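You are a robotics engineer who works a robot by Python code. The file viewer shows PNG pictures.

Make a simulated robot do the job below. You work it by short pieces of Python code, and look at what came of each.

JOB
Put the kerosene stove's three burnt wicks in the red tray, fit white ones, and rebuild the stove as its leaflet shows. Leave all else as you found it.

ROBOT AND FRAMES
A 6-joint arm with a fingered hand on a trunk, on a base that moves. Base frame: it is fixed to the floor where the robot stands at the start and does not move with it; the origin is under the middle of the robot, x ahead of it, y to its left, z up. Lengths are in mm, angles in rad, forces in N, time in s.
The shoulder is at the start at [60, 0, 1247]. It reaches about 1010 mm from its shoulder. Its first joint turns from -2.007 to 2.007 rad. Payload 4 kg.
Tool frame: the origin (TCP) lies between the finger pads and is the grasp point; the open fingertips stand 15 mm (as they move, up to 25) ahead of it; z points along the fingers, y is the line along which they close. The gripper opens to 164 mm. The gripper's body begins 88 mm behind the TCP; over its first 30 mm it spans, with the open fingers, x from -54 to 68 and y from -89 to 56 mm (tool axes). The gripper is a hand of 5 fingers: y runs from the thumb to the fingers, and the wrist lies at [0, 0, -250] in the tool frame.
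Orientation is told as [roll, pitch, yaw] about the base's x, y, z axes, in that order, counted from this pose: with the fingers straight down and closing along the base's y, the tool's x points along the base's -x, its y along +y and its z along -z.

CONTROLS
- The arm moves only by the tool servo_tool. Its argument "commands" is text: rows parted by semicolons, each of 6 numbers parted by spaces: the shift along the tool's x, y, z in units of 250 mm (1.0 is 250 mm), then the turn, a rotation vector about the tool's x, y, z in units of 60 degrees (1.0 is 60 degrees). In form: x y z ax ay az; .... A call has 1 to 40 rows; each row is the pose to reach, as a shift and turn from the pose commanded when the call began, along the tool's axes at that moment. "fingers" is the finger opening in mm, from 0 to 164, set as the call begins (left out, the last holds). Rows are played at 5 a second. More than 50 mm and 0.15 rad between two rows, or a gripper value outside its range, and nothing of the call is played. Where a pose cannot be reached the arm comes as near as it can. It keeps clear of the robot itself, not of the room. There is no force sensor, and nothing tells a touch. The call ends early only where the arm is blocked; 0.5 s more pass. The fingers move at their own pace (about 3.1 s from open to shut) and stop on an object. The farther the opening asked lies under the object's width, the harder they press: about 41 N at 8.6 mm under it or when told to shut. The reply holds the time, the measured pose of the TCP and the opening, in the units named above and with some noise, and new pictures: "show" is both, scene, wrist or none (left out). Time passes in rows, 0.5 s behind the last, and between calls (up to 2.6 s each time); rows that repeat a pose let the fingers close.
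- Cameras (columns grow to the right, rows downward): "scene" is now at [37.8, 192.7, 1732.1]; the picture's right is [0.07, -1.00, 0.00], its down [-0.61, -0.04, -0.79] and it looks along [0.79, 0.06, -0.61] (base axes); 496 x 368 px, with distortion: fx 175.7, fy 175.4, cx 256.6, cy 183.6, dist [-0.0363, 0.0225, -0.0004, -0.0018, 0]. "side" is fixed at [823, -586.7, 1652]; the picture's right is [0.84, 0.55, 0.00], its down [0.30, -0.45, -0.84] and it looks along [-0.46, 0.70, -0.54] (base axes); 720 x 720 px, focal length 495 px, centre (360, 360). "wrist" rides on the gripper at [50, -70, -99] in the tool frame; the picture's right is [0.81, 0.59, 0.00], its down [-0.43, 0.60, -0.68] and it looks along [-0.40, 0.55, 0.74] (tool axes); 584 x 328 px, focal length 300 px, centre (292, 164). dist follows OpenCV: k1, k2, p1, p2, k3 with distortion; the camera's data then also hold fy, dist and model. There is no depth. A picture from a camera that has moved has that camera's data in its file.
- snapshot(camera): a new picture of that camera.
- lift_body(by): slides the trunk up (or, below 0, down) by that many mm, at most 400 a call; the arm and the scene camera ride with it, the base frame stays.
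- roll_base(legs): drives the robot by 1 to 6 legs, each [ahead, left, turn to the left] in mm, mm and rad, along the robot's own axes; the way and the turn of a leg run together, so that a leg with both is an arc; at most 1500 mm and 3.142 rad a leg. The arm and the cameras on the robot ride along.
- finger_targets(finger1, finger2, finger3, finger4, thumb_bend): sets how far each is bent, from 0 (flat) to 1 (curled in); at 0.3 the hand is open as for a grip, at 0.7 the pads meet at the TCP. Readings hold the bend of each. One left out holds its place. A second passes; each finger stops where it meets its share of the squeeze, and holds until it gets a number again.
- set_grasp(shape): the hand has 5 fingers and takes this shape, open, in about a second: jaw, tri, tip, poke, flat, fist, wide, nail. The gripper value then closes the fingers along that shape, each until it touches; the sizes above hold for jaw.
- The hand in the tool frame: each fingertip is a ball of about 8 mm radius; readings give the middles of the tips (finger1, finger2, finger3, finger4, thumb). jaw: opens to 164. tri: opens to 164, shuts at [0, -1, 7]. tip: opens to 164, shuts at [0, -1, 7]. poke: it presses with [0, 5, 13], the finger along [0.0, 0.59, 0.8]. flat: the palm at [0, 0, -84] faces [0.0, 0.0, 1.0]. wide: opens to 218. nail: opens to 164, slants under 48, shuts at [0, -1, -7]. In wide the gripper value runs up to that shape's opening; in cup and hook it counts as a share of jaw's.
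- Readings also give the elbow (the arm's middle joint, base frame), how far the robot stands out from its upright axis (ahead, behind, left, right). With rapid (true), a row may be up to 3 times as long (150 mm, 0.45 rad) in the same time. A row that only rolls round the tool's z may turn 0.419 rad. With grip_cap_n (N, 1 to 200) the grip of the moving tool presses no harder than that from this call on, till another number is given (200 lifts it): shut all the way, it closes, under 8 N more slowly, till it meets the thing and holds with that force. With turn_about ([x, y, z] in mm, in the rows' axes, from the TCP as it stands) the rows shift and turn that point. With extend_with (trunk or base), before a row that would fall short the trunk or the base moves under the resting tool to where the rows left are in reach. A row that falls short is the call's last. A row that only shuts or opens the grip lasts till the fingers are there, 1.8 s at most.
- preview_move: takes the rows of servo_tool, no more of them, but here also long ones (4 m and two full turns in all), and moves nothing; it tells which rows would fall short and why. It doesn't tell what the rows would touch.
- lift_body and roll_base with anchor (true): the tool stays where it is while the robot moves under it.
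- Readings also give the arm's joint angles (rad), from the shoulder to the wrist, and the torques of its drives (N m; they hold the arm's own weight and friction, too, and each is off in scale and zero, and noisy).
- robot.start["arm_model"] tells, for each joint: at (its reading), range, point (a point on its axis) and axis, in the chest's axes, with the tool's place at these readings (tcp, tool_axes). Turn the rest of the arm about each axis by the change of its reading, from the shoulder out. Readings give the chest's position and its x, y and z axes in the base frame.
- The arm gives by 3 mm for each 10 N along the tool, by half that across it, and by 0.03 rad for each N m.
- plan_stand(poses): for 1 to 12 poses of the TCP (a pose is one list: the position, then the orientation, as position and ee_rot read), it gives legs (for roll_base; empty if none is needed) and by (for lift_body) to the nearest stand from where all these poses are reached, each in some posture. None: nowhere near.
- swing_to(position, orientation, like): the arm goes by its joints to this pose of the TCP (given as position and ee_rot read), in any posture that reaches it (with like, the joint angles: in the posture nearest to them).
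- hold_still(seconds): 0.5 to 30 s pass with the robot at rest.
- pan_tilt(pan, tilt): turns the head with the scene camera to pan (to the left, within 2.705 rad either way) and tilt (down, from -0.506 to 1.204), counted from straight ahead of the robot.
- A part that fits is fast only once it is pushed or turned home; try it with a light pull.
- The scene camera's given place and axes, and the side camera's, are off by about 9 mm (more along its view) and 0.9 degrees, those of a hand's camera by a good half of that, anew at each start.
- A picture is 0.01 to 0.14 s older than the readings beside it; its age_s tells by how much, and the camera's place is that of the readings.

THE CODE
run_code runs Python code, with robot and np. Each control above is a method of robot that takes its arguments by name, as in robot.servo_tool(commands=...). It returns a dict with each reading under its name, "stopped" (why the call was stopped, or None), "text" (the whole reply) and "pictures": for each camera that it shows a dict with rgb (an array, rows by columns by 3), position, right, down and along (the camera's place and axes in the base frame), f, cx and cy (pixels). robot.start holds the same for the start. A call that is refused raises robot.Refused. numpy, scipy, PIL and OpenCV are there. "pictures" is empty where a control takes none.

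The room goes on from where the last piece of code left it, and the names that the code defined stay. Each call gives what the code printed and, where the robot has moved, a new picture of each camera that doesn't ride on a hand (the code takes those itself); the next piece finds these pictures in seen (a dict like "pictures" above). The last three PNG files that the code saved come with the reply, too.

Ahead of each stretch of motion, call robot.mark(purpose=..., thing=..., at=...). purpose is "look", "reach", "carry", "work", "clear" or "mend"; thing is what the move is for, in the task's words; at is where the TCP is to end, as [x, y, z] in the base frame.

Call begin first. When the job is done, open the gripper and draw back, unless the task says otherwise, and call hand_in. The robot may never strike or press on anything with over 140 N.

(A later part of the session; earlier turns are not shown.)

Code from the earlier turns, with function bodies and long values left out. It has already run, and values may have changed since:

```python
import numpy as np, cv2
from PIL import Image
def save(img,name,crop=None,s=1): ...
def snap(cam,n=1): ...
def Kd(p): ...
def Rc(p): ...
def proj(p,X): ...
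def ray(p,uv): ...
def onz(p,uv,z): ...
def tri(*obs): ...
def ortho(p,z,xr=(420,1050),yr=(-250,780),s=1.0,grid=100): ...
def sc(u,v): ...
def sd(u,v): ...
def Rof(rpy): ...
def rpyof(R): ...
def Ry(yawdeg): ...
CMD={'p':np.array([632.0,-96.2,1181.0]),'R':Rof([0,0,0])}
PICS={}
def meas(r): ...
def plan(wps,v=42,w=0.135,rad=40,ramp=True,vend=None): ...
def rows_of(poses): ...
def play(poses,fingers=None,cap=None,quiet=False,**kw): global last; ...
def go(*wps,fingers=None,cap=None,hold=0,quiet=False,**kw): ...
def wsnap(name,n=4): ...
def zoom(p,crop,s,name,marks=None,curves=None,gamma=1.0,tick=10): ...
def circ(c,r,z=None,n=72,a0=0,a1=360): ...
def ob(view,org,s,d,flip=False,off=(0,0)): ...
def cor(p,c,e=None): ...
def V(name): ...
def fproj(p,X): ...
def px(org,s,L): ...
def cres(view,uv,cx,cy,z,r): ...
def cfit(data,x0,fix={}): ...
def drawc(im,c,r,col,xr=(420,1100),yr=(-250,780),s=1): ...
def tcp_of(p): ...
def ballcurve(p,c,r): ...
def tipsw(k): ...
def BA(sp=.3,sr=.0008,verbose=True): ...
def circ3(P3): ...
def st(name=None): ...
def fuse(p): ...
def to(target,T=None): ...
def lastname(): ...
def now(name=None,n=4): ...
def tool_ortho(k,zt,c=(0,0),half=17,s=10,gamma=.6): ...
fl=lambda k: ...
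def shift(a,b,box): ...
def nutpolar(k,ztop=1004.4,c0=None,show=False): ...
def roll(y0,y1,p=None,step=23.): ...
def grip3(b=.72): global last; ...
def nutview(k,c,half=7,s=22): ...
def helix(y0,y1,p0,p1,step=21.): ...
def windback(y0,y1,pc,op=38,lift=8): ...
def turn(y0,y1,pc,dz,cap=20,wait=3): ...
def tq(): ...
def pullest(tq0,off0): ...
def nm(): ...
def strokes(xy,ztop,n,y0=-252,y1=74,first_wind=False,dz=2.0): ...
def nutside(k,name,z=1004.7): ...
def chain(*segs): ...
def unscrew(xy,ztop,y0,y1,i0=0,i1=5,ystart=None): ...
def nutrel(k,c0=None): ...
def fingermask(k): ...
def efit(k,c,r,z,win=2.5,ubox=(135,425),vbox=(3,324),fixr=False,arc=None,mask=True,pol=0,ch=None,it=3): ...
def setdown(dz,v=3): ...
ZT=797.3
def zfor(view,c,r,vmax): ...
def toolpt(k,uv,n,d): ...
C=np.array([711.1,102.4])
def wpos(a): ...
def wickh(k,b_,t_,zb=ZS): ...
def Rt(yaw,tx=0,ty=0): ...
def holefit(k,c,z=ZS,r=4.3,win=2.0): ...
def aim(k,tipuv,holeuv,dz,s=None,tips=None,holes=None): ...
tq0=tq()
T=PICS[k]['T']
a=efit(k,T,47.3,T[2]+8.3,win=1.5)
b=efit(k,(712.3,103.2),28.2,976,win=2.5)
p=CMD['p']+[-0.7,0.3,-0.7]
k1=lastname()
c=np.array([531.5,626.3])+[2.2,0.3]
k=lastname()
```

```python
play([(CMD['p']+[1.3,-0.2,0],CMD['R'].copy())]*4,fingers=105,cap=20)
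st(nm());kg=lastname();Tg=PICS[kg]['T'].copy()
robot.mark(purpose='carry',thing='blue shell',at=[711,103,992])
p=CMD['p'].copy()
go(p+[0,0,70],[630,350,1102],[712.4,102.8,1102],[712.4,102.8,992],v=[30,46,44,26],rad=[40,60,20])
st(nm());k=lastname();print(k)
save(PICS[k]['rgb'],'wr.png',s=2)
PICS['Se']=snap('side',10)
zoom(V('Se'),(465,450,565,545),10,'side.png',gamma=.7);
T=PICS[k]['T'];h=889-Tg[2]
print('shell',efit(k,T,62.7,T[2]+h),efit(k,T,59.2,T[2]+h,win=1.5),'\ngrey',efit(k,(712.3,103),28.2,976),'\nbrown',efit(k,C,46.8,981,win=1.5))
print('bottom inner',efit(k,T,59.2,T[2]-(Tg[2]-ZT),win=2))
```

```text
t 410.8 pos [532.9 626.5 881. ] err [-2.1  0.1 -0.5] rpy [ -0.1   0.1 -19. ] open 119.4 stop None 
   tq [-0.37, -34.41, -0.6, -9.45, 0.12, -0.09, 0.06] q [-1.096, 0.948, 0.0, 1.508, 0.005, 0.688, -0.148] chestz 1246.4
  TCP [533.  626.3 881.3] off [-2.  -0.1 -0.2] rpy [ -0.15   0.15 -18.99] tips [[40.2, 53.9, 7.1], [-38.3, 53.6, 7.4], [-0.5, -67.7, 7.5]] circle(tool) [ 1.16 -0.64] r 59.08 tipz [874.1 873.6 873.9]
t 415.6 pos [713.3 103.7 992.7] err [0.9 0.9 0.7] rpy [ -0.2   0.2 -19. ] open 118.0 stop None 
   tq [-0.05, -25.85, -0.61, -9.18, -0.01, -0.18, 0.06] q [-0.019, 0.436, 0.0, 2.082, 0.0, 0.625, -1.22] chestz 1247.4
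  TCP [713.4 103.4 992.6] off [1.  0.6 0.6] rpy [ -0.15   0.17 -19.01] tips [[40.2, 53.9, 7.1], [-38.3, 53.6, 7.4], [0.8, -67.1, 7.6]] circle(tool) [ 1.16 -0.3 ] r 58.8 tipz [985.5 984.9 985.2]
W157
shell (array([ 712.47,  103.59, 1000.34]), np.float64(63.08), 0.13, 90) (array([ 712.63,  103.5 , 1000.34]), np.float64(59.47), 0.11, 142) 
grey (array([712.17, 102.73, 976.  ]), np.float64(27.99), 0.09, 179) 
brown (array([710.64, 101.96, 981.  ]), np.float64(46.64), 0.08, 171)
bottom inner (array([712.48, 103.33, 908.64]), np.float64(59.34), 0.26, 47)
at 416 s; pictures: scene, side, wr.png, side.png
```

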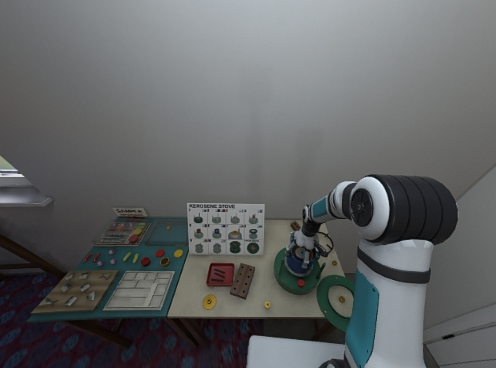

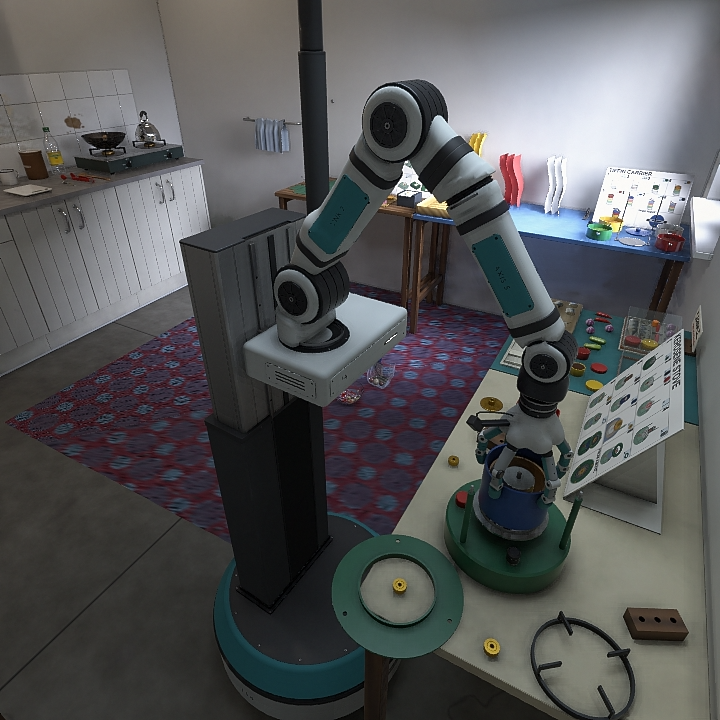

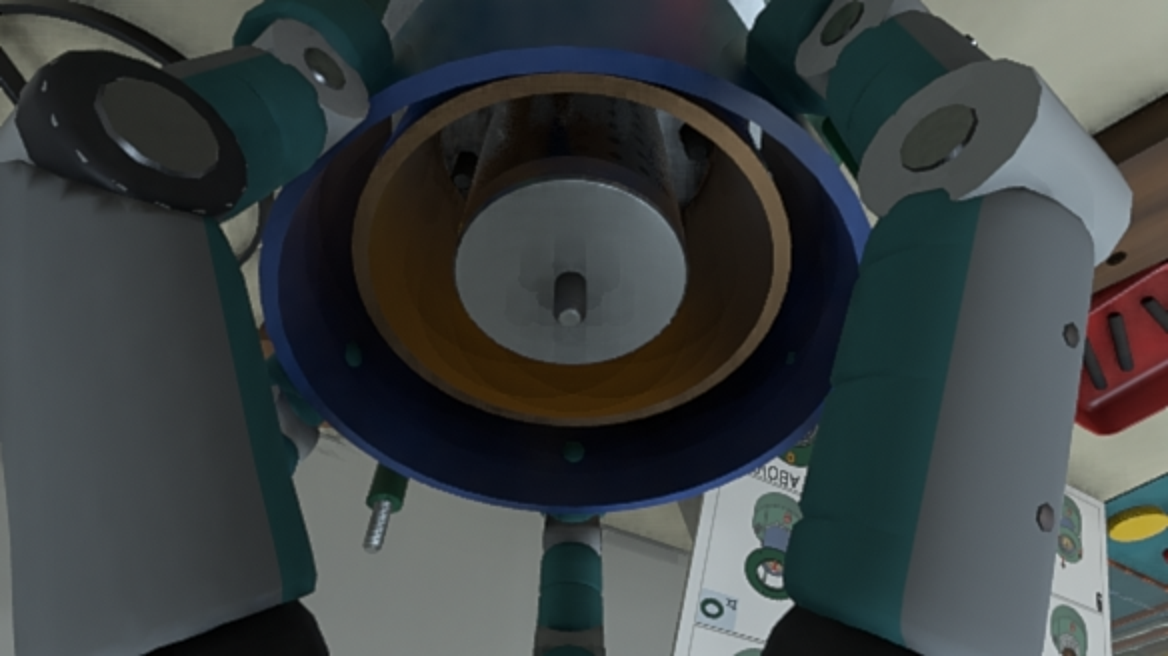

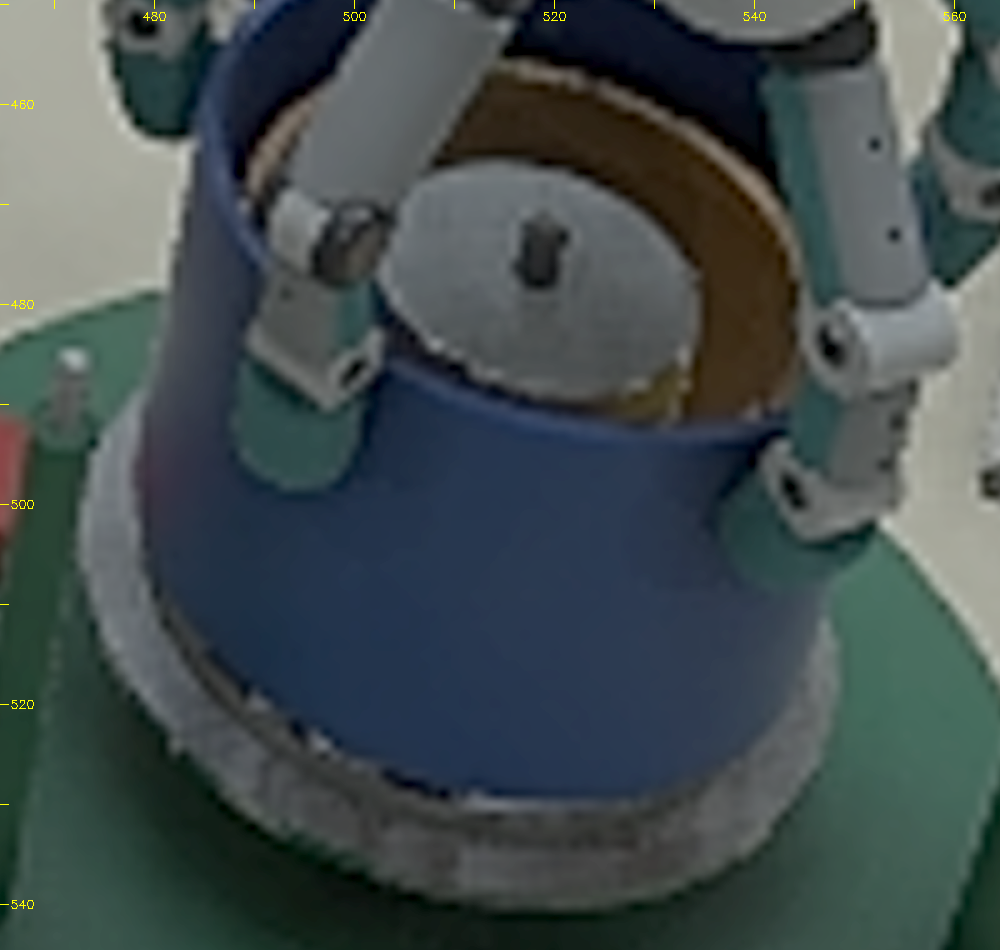

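```python
robot.mark(purpose='carry',thing='blue shell onto the burner',at=[711,102.6,977])
tq0=tq();p=CMD['p']+[-0.8,-0.7,0]
play([(p+[0,0,z],CMD['R']) for z in (-3,-7,-11,-14.5,-16.5)])
st(nm());k=lastname();print(k,tq()-tq0)
T=PICS[k]['T']
print('shell',efit(k,T,62.7,T[2]+h),efit(k,T,59.2,T[2]+h,win=1.5),'\ngrey',efit(k,(712.3,103),28.2,976),'\nbrown',efit(k,C,46.8,981,win=1.5))
print(shift('W157',k,(240,10,330,45)))
PICS['Se']=snap('side',10)
zoom(V('Se'),(465,450,565,545),10,'side.png',gamma=.7);
```

```text
t 417.0 pos [711.9 101.3 976.3] err [ 0.3 -0.8  0.8] rpy [ -0.1   0.2 -19. ] open 117.9 stop None 
   tq [0.13, -24.1, -0.48, -8.03, -0.13, 0.02, 0.09] q [-0.016, 0.471, 0.0, 2.087, -0.002, 0.585, -1.223] chestz 1247.4
  TCP [711.3 101.4 977. ] off [-0.3 -0.7  1.5] rpy [ -0.13   0.09 -18.96] tips [[38.9, 53.4, 7.1], [-39.0, 54.0, 6.7], [0.8, -67.1, 7.6]] circle(tool) [-0.47 -0.43] r 58.69 tipz [969.8 970.1 969.6]
W158 [ 0.18  1.75  0.13  1.15 -0.12  0.2   0.03]
shell (array([710.64, 101.69, 984.75]), np.float64(63.19), 0.12, 92) (array([710.69, 101.6 , 984.75]), np.float64(59.54), 0.09, 151) 
grey (array([712.21, 102.38, 976.  ]), np.float64(28.19), 0.11, 174) 
brown (array([710.64, 101.59, 981.  ]), np.float64(46.94), 0.07, 169)
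Traceback (most recent call last):
  File "code129", line 7, in <module>
    print(shift('W157',k,(240,10,330,45)))
          ~~~~~^^^^^^^^^^^^^^^^^^^^^^^^^^
  File "code30", line 8, in shift
    M=np.float32([[1,0,x0],[0,1,y0]]);cc,M=cv2.findTransformECC(A[y0:y1,x0:x1],B,M,cv2.MOTION_TRANSLATION,(3,100,1e-6),None,1);return (M[:,2]-[x0,y0]).round(2),round(cc,3)
                                           ~~~~~~~~~~~~~~~~~~~~^^^^^^^^^^^^^^^^^^^^^^^^^^^^^^^^^^^^^^^^^^^^^^^^^^^^^^^^^^^^^^^
cv2.error: OpenCV(4.12.0) /io/opencv/modules/video/src/ecc.cpp:589: error: (-7:Iterations do not converge) The algorithm stopped before its convergence. The correlation is going to be minimized. Images may be uncorrelated or non-overlapped in function 'findTransformECC'
at 417 s; pictures: scene, side
```

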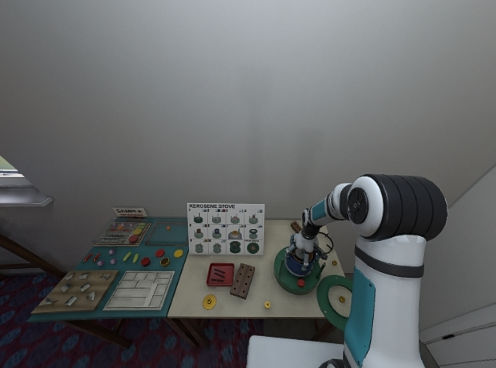

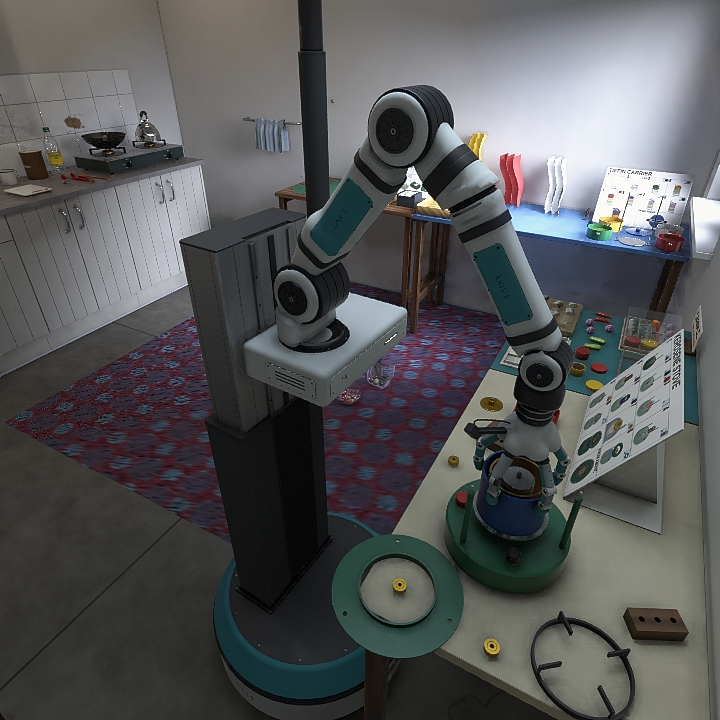

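```python
robot.mark(purpose='clear',thing='blue shell',at=[711,102,1038])
p=CMD['p'].copy()
play([(p+[0,0,z],CMD['R']) for z in (0.7,1.2,10,36,62)],fingers=142,quiet=True)
now(nm());k1=lastname();print(k1,'shell',efit(k1,C,59.2,985,win=2.5),'brown',efit(k1,C,46.8,981,win=1.5),'grey',efit(k1,(712.3,103),28.2,976))
save(PICS[k1]['rgb'],'wr0.png',s=2)
robot.mark(purpose='mend',thing='wick block, pushed aside earlier',at=[599,382,841])
cm=np.array([598.7,381.9])+[1.5,0]
go(([652,280,1038],-26),([*cm,930],-34),([*cm,850],-34),v=[42,42,26],rad=[50,40],fingers=32)
st(nm());k=lastname();print(k)
save(PICS[k]['rgb'],'wr.png',s=2)
```

```text
W159 shell (array([710.07, 102.13, 985.  ]), np.float64(59.45), 0.08, 154) brown (array([710.42, 102.09, 981.  ]), np.float64(46.99), 0.08, 173) grey (array([712.  , 102.89, 976.  ]), np.float64(28.23), 0.11, 177)
t 422.9 pos [599.4 381.9 850.9] err [-0.8  0.   0.9] rpy [ -0.1  -0.1 -34. ] open 31.2 stop None 
   tq [-0.16, -28.68, -0.28, -4.85, 0.19, -0.13, 0.03] q [-0.702, 0.775, 0.0, 2.037, -0.002, 0.328, -0.274] chestz 1246.9
  TCP [599.7 381.8 850.2] off [-0.5 -0.1  0.2] rpy [ -0.05  -0.1  -34.01] tips [[14.0, 19.5, 7.4], [-13.3, 18.4, 7.1], [1.0, -23.9, 6.3]] circle(tool) [ 1.13 -0.29] r 15.61 tipz [842.7 843.1 843.9]
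W160
at 423 s; pictures: scene, side, wr0.png, wr.png
```

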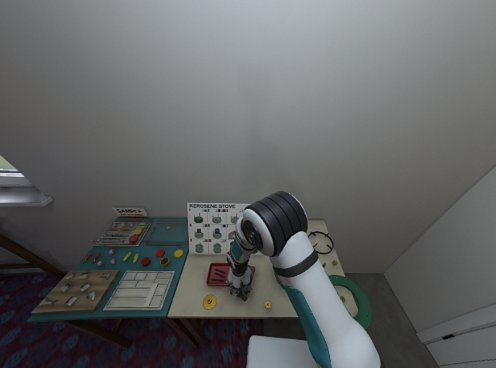

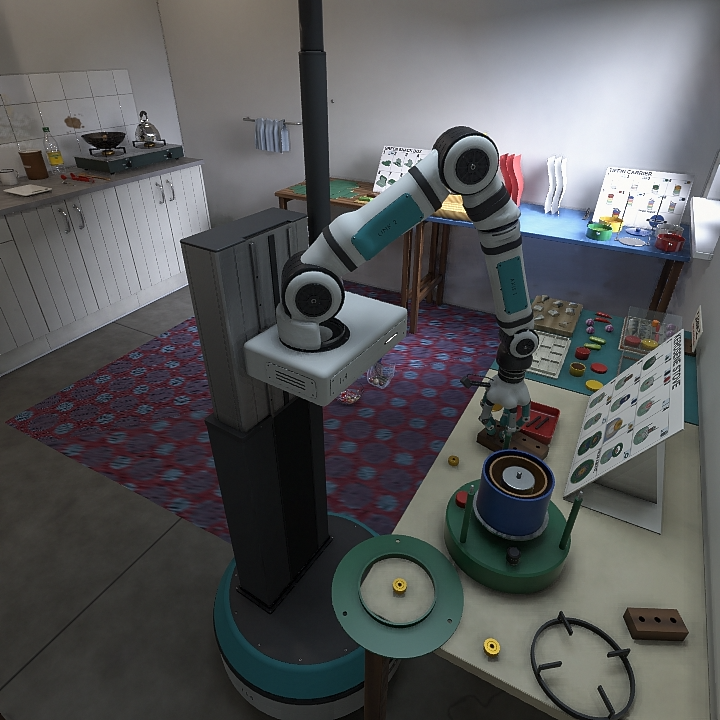

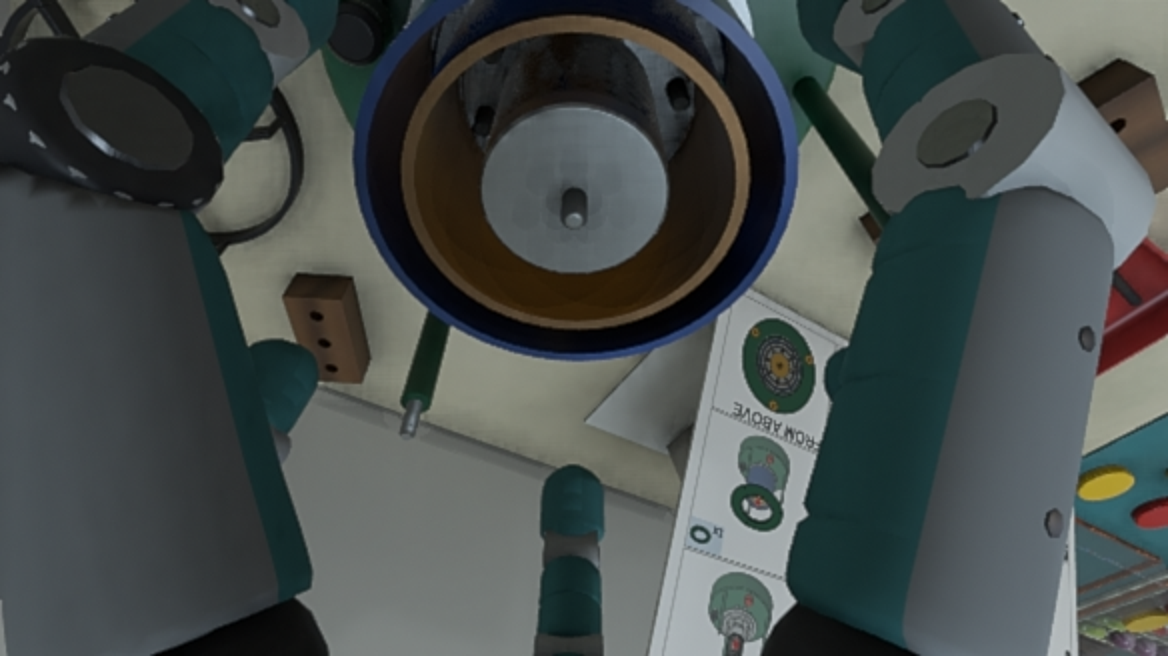

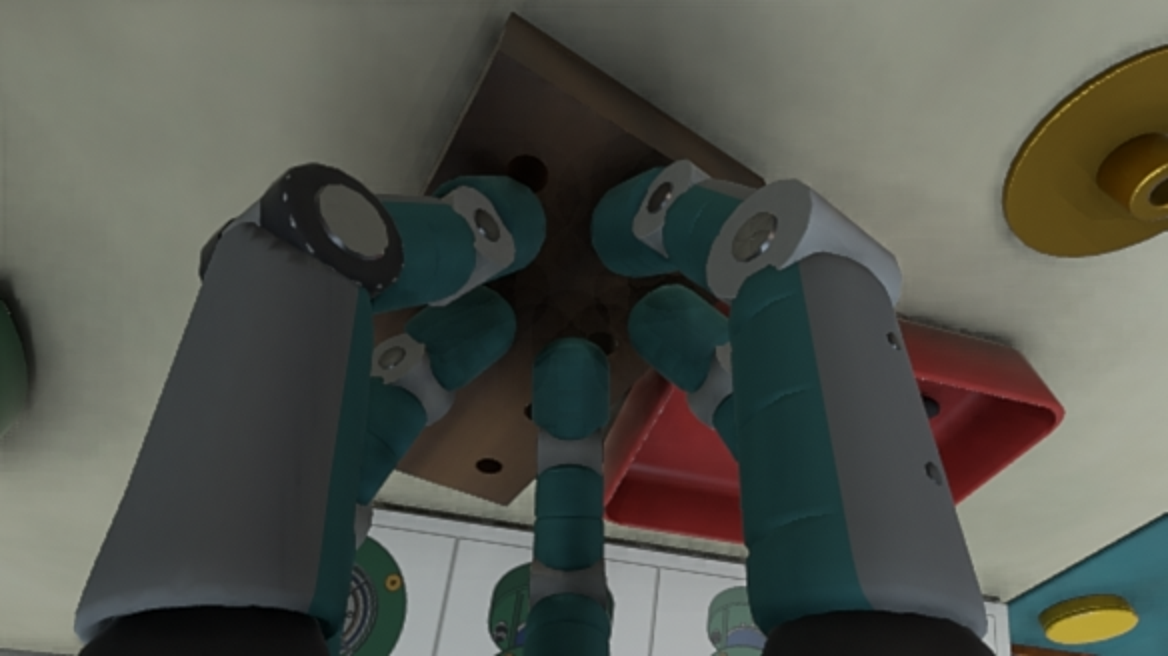

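```python
robot.mark(purpose='mend',thing='wick block, back to its place',at=[591,341,840])
tq0=tq();p=to((599.7,381.8,839.5))
ps=[(p+[0,0,z],CMD['R']) for z in (5,1.5,0)]
for u in (0.08,0.25,0.45,0.65,0.82,0.94,1.0): ps.append((p+u*np.array([-7.7,-41.5,0]),Ry(-34+15*u)))
play(ps)
st(nm());k=lastname();print(k,tq()-tq0)
save(PICS[k]['rgb'],'wr.png',s=2)
PICS['Cg']=snap('scene',8)
a=ortho(V('C1'),824,xr=(500,760),yr=(260,600),s=2.2,grid=50);b=ortho(V('Cg'),824,xr=(500,760),yr=(260,600),s=2.2,grid=50)
Image.fromarray(np.hstack([a,b])).save('o.png')
```

```text
t 425.4 pos [592.5 342.4 844.7] err [0.048 2.029 5.385] rpy [  0.3   0.1 -18.9] open 30.9 stop None 
   tq [0.9, -18.82, -0.31, 0.64, -0.17, 0.7, 0.03] q [-0.639, 0.761, 0.0, 2.122, 0.021, 0.251, -0.62] chestz 1246.9
  TCP [592.4 342.6 844.5] off [-0.   2.3  5.2] rpy [  0.35   0.01 -18.95] tips [[14.0, 19.5, 7.4], [-14.7, 20.4, 6.5], [0.0, -23.9, 7.3]] circle(tool) [-0.96  0.37] r 16.29 tipz [837.3 838.2 837.1]
W161 [ 1.06  9.86 -0.03  5.49 -0.36  0.83  0.  ]
at 425 s; pictures: scene, side, wr.png, o.png
```

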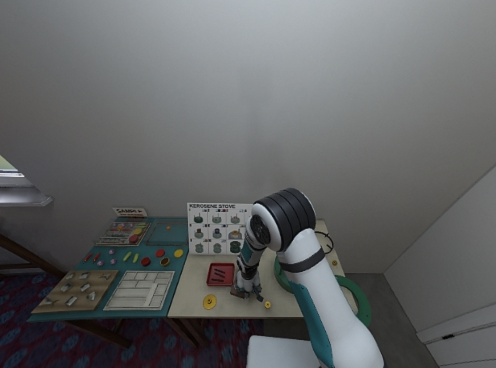

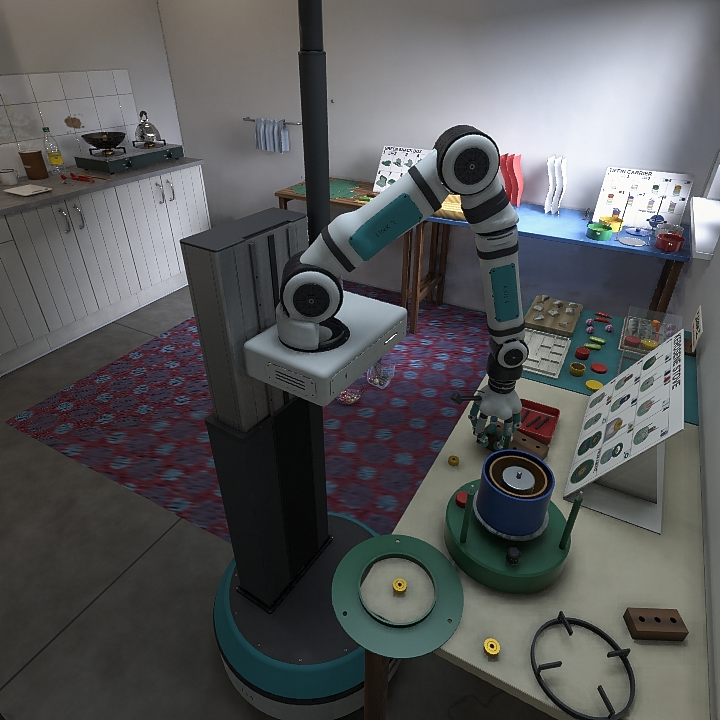

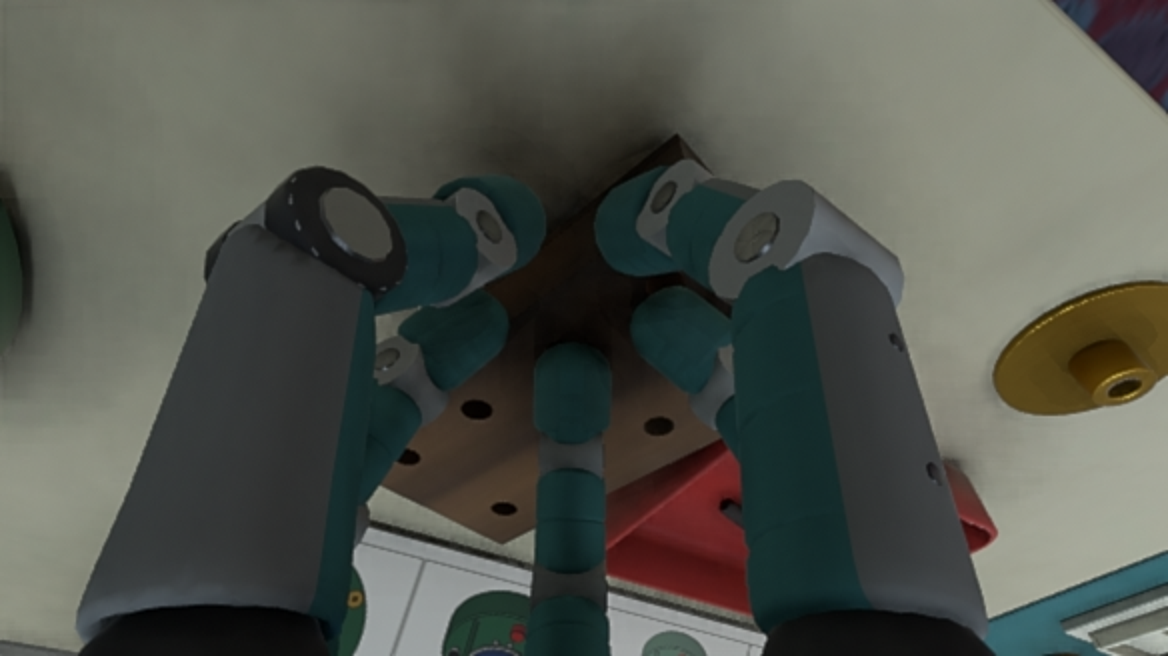

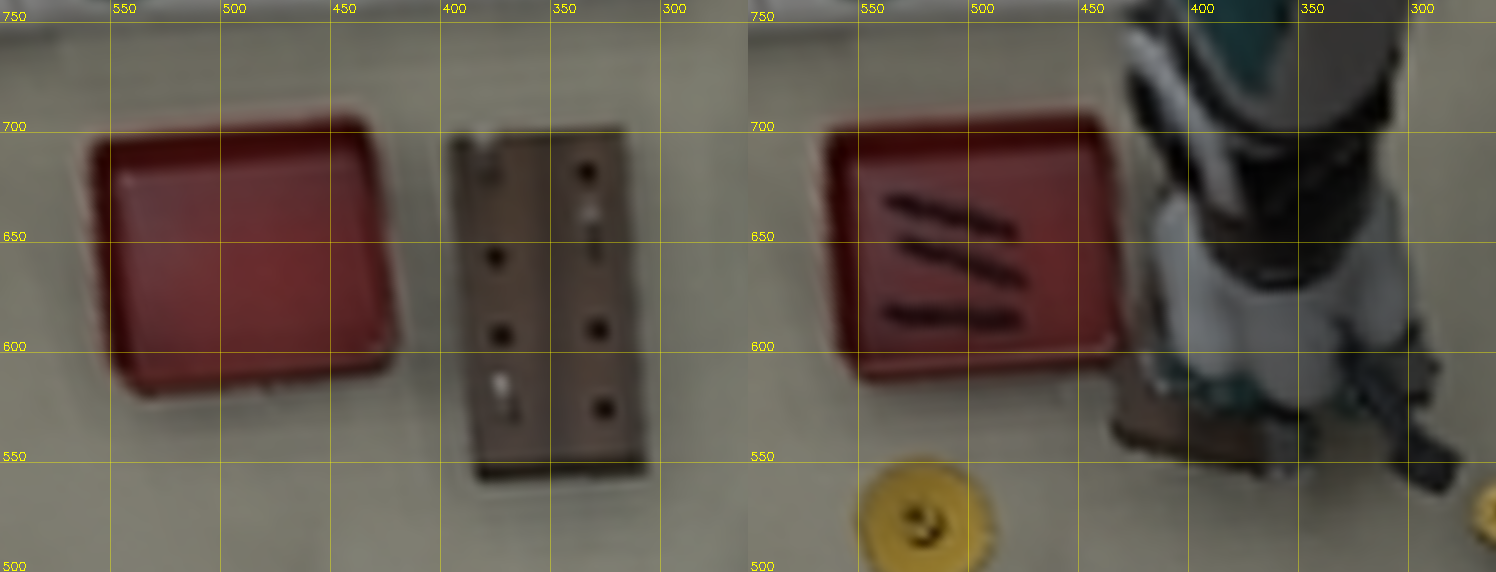

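```python
a=ortho(V('W122'),828,xr=(520,680),yr=(380,540),s=4.5,grid=20);b=ortho(V('W161'),824.5,xr=(520,680),yr=(300,460),s=4.5,grid=20)
Image.fromarray(np.hstack([a,b])).save('o.png')
print(onz(V('W161'),(339,67),824.5),onz(V('W161'),(251,272),824.5),onz(V('W160'),(251,23),824.5),onz(V('W160'),(253,252),824.5))
print(tri((V('W160'),(532,205.5)),(V('W122'),(405,173)),(V('W161'),(499,267))))
print(efit('W81',(533,520),31.5,799.5),PICS['W81']['T'])
```

```text
[548.325 339.596 824.5  ] [719.759 397.067 824.5  ] [554.219 351.44  824.5  ] [715.839 396.543 824.5  ]
(array([597.196, 544.215, 827.727]), [array([-0.1,  0.7]), array([ 0.2, -0.1]), array([ 0. , -0.5])])
(array([532.7 , 517.57, 799.5 ]), np.float64(30.71), 0.14, 90) [532.726 521.105 884.388]
at 425 s; pictures: o.png
```

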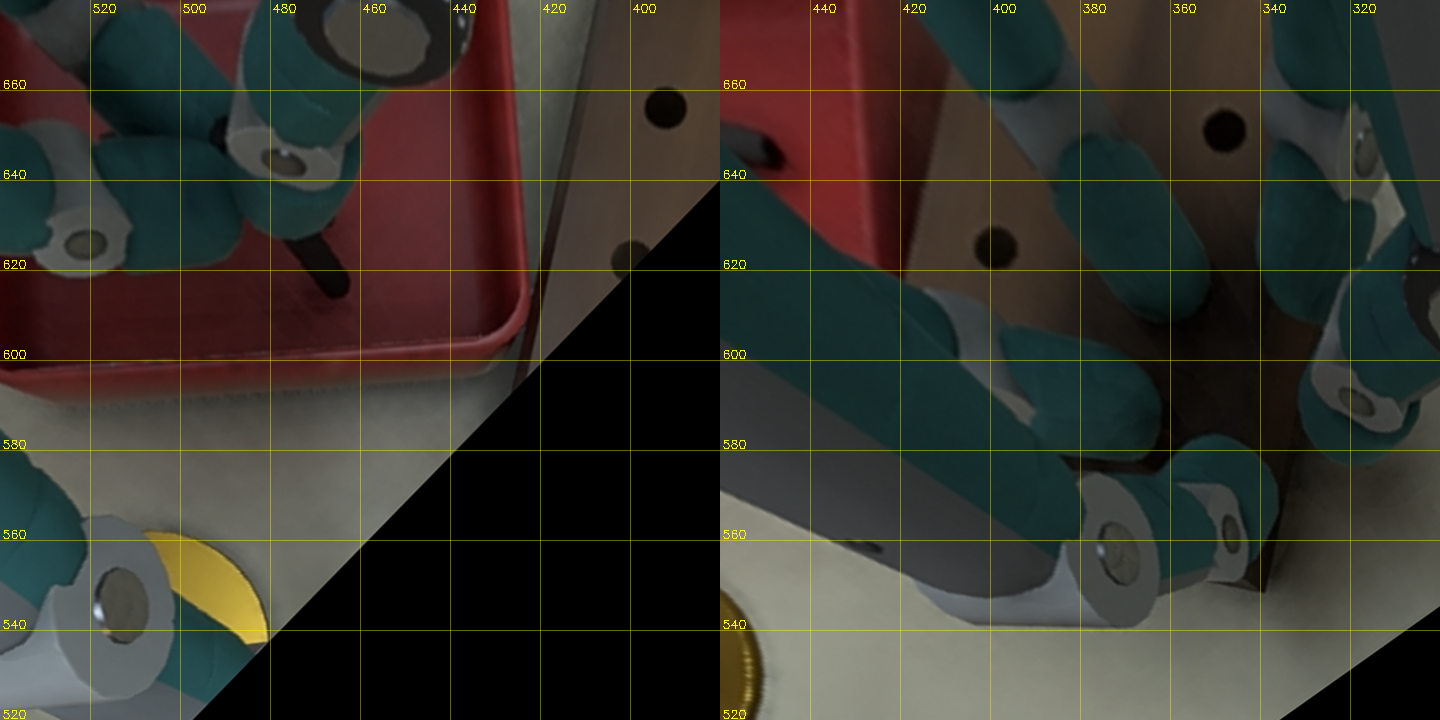

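```python
robot.mark(purpose='mend',thing='wick block, back to its place',at=[548,407,826])
go([591,350,866],[557,466,866],[557,466,826],v=[22,36,20],rad=[12,16],quiet=True)
st(nm());k=lastname();tq0=tq()
p=to((556,466,826))
go(p+[0,-10,0],p+[-8,-59,0],v=10,rad=0)
st(nm());k=lastname();print(k,tq()-tq0)
save(PICS[k]['rgb'],'wr.png',s=2)
PICS['Cg']=snap('scene',8)
a=ortho(V('C1'),824,xr=(500,760),yr=(260,600),s=2.2,grid=50);b=ortho(V('Cg'),824,xr=(500,760),yr=(260,600),s=2.2,grid=50)
Image.fromarray(np.hstack([a,b])).save('o.png')
```

```text
TCP [554.2 465.7 827. ] off [-2.8 -0.3  1. ] rpy [ -0.31   0.22 -18.85] tips [[14.0, 19.5, 7.4], [-14.7, 20.4, 6.5], [0.0, -23.9, 7.3]] circle(tool) [-0.96  0.37] r 16.29 tipz [819.6 820.4 819.8]
t 429.5 pos [549.7 408.6 826.7] err [-1.139  1.324  1.718] rpy [ -0.3   0.2 -18.7] open 31.2 stop None 
   tq [1.17, -25.8, -0.55, -3.8, -0.01, -0.01, 0.03] q [-0.826, 0.82, 0.0, 2.063, 0.003, 0.26, -0.419] chestz 1246.9
  TCP [549.2 408.5 826.4] off [-1.7  1.2  1.5] rpy [ -0.28   0.11 -18.74] tips [[14.0, 19.5, 7.4], [-14.7, 20.4, 6.5], [0.0, -23.9, 7.3]] circle(tool) [-0.96  0.37] r 16.29 tipz [819.  819.8 819.3]
W163 [ 1.35  4.7  -0.01  1.43 -0.14  0.18 -0.05]
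at 429 s; pictures: scene, side, wr.png, o.png
```

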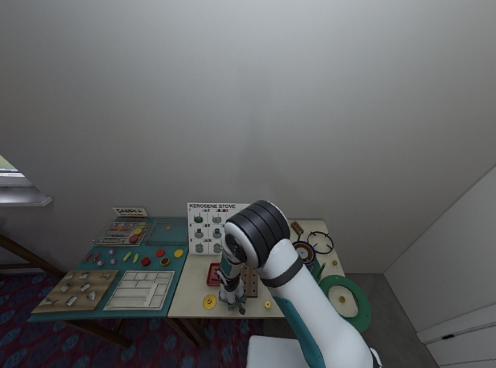

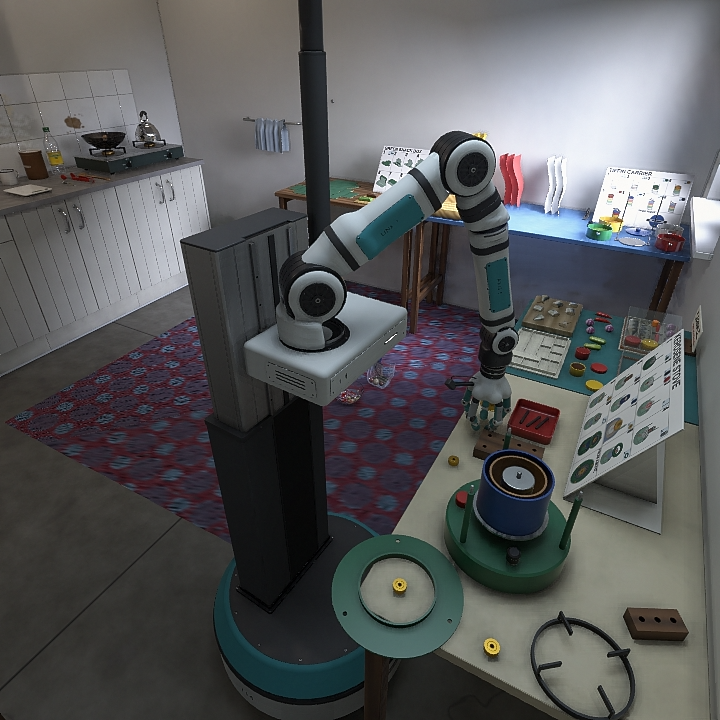

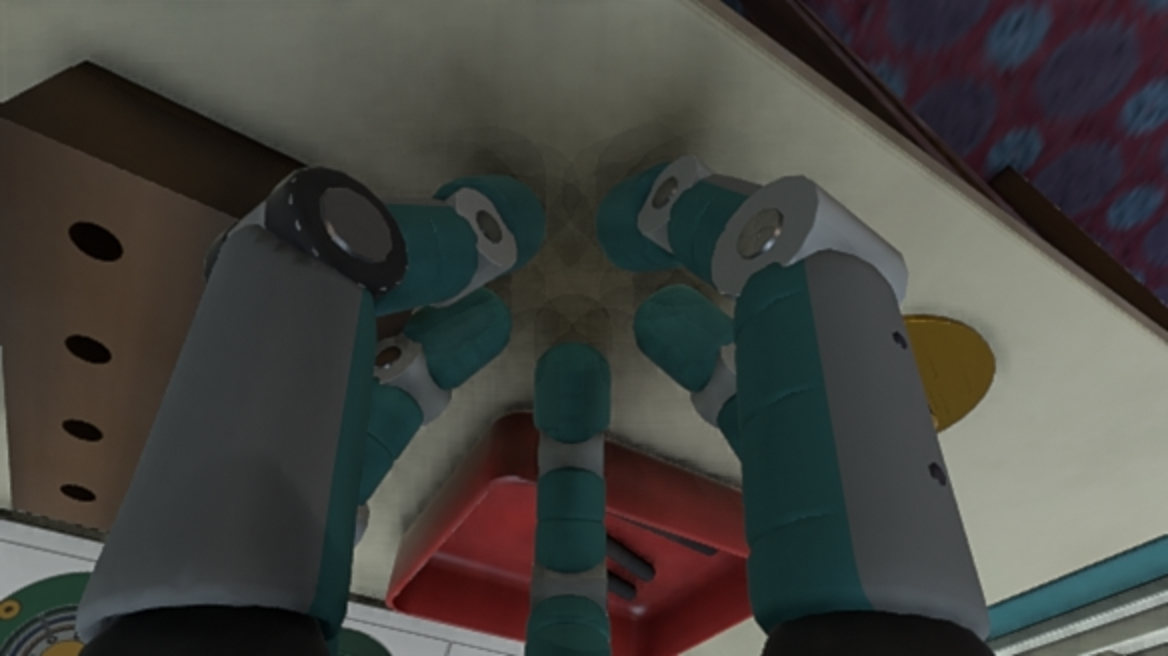

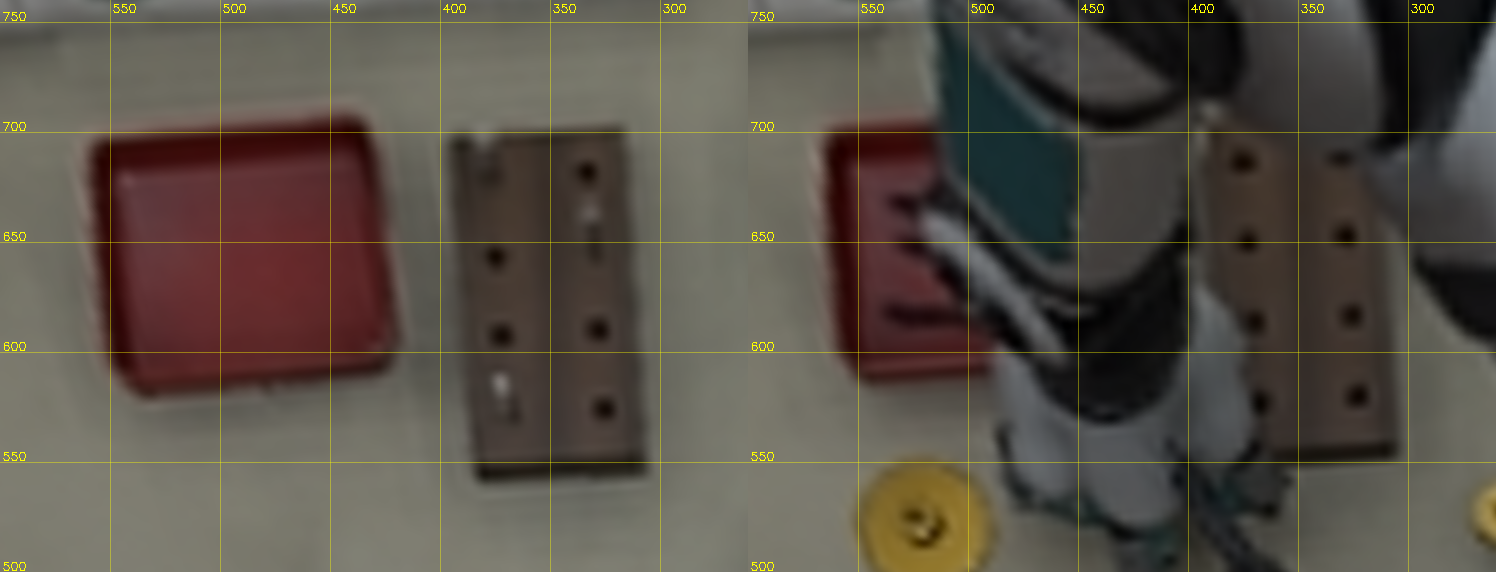

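```python
robot.mark(purpose='reach',thing='brass spreader',at=[533,518,820])
go([549,425,850],([535,518,856],-20),[535,518,842],v=[22,34,16],rad=[14,10])
st(nm());k=lastname();print(k,efit(k,(532.7,517.6),31,799.5),efit(k,(532.7,517.6),9,813.3,win=2),efit(k,(532.7,517.6),4.6,813.3,win=1.8))
save(PICS[k]['rgb'],'wr.png',s=2)
ims=[PICS[k]['rgb'][:240,150:420] for k in ('W74','W75','W76','W80')]
Image.fromarray(np.hstack(ims)).resize((1620,360),Image.BICUBIC).save('o.png')
for k in ('W72','W73','W74','W75','W76','W77','W80'): print(k,PICS[k]['T'].round(1))
```

```text
t 431.3 pos [533.  517.8 842. ] err [-2.  -0.2  0. ] rpy [ -0.1   0.2 -19.9] open 31.1 stop None 
   tq [0.45, -31.24, -0.19, -6.28, 0.23, -0.2, 0.01] q [-0.998, 0.874, 0.0, 1.829, 0.012, 0.436, -0.236] chestz 1246.9
  TCP [532.7 518.4 842.4] off [-2.3  0.4  0.4] rpy [ -0.01   0.15 -19.92] tips [[14.0, 19.5, 7.4], [-14.7, 20.4, 6.5], [0.0, -23.9, 7.3]] circle(tool) [-0.96  0.37] r 16.29 tipz [835.  835.8 835.1]
W164 (array([532.25, 517.24, 799.5 ]), np.float64(30.84), 0.14, 109) (array([532.46, 517.28, 813.3 ]), np.float64(9.14), 0.14, 59) (array([532.57, 517.38, 813.3 ]), np.float64(4.68), 0.09, 171)
W72 [ 710.3  101.1 1032.4]
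W73 [713.8 102.2 997.4]
W74 [712.9 101.7 996.3]
W75 [713.2 102.1 996.3]
W76 [712.9 102.9 998.5]
W77 [ 713.6  103.  1029.1]
W80 [533.4 520.9 816.6]
at 431 s; pictures: scene, side, wr.png, o.png
```

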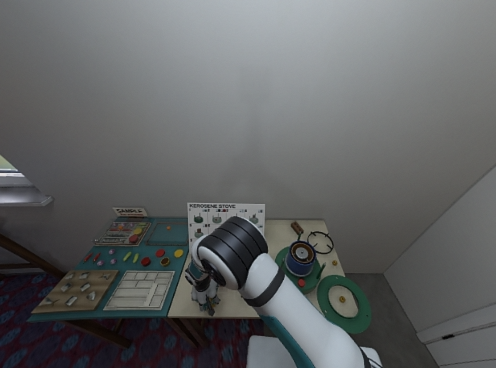

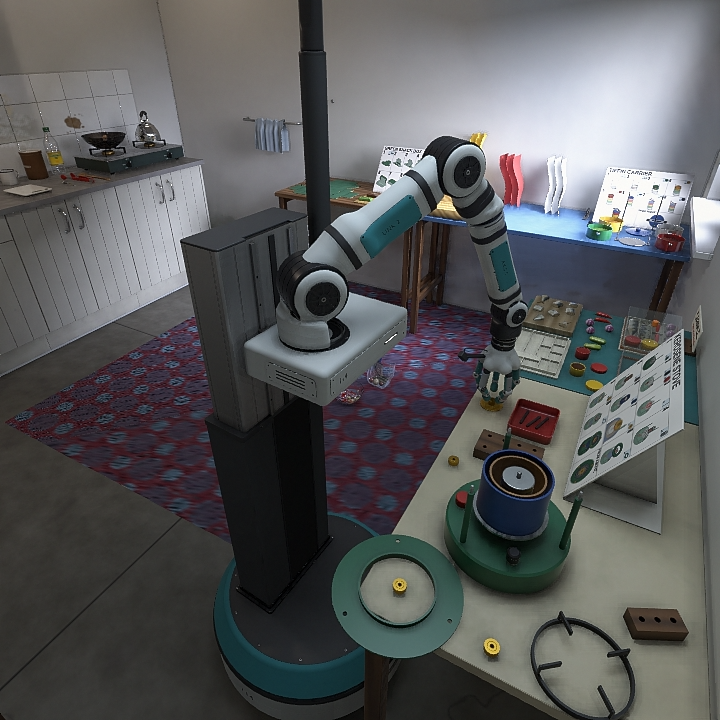

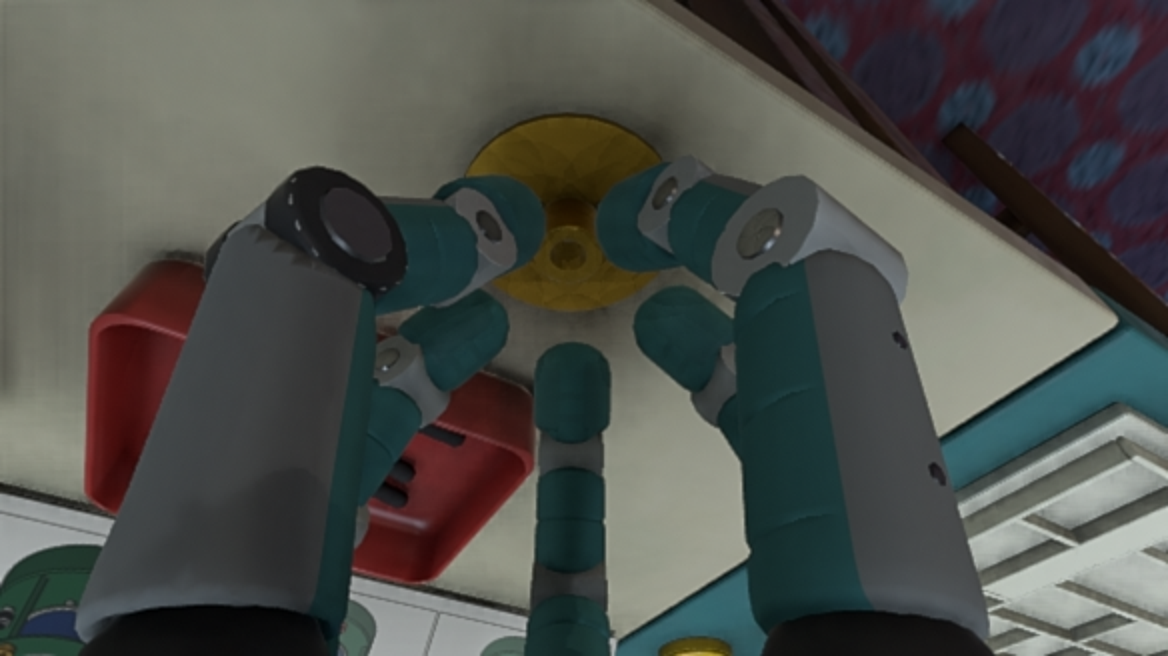

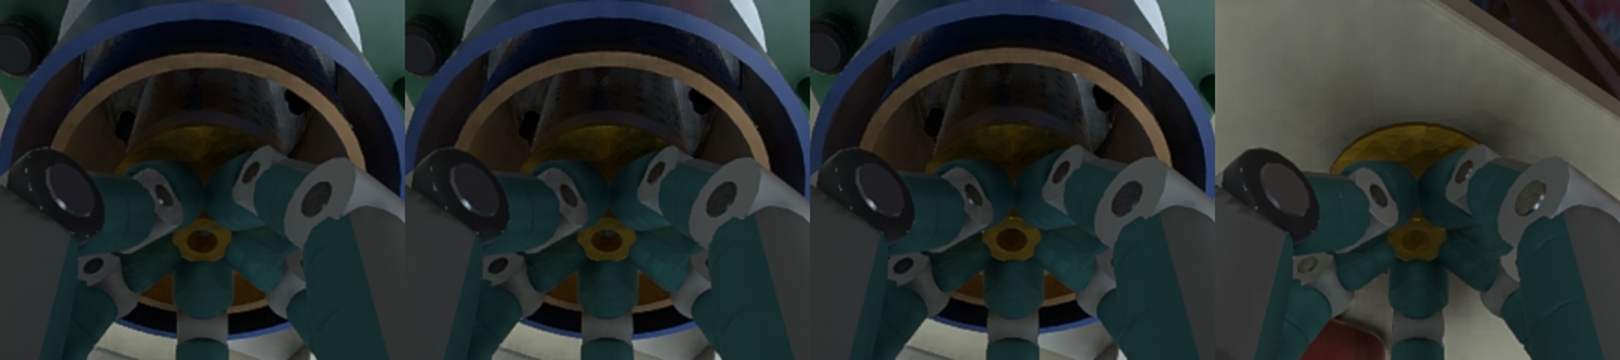

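```python
p=to((532.5,517.3,819.6))
go(p,v=10,quiet=True);st(nm())
p=to((532.5,517.3,817.2))
play([(p+[0,0,z],CMD['R']) for z in (2,1,0,0)],fingers=5,cap=15)
st(nm());kg=lastname();Tg=PICS[kg]['T'].copy()
robot.mark(purpose='carry',thing='brass spreader',at=[712,103,1013])
p=CMD['p'].copy()
go(p+[0,0,60],[630,310,1040],[713.2,103,1040],[713.2,103,1013],v=[26,46,42,14],rad=[35,60,14])
st(nm());k=lastname();print(k)
T=PICS[k]['T']
print('hole',efit(k,T,4.6,T[2]-(Tg[2]-813.3),win=2.0,mask=False),'disc',efit(k,T,31,T[2]-(Tg[2]-799.5)))
print('shell',efit(k,C,59.3,985,win=2.5),'brown',efit(k,C,46.9,981,win=1.8))
zoom(V(k),(170,0,400,220),4.5,'wr.png',gamma=.6);
PICS['Se']=snap('side',10)
zoom(V('Se'),(485,435,555,500),14,'side.png',gamma=.7);
```

```text
TCP [532.  517.2 819.6] off [-2.8  0.3  0.4] rpy [ -0.03   0.22 -19.92] tips [[14.0, 19.5, 7.4], [-14.7, 20.4, 6.5], [0.0, -23.9, 7.3]] circle(tool) [-0.96  0.37] r 16.29 tipz [812.2 813.  812.3]
t 434.3 pos [533.5 516.5 818.7] err [-1.806 -0.479  1.867] rpy [  0.1   0.2 -19.9] open 11.2 stop None 
   tq [0.01, -29.59, -0.24, -5.35, 0.05, -0.08, 0.06] q [-0.995, 0.929, 0.0, 1.808, 0.01, 0.401, -0.237] chestz 1246.9
  TCP [533.3 516.5 819. ] off [-2.  -0.5  2.2] rpy [  0.09   0.13 -19.93] tips [[9.8, 11.1, 7.6], [-8.3, 11.0, 6.4], [0.5, -13.1, 6.4]] circle(tool) [0.81 0.67] r 5.77 tipz [811.5 812.6 812.6]
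t 438.2 pos [ 711.9  101.3 1012.3] err [-1.3 -1.7 -0.7] rpy [ -0.3   0.2 -19.9] open 11.3 stop None 
   tq [0.1, -24.83, -0.45, -9.03, 0.03, -0.22, 0.06] q [-0.019, 0.393, 0.0, 2.086, -0.002, 0.667, -1.203] chestz 1247.1
  TCP [ 711.8  102.2 1012.4] off [-1.4 -0.8 -0.6] rpy [ -0.2    0.2  -19.91] tips [[9.8, 11.1, 7.6], [-8.3, 11.0, 6.4], [0.2, -12.5, 5.1]] circle(tool) [0.81 1.01] r 5.52 tipz [1004.8 1005.9 1007.4]
W167
hole (array([ 711.09,  103.26, 1006.68]), np.float64(4.61), 0.08, 180) disc (array([711.5 , 103.2 , 992.88]), np.float64(31.24), 0.2, 35)
shell (array([709.61, 101.37, 985.  ]), np.float64(59.12), 0.08, 86) brown (array([710.  , 101.35, 981.  ]), np.float64(46.75), 0.08, 72)
at 438 s; pictures: scene, side, wr.png, side.png
```

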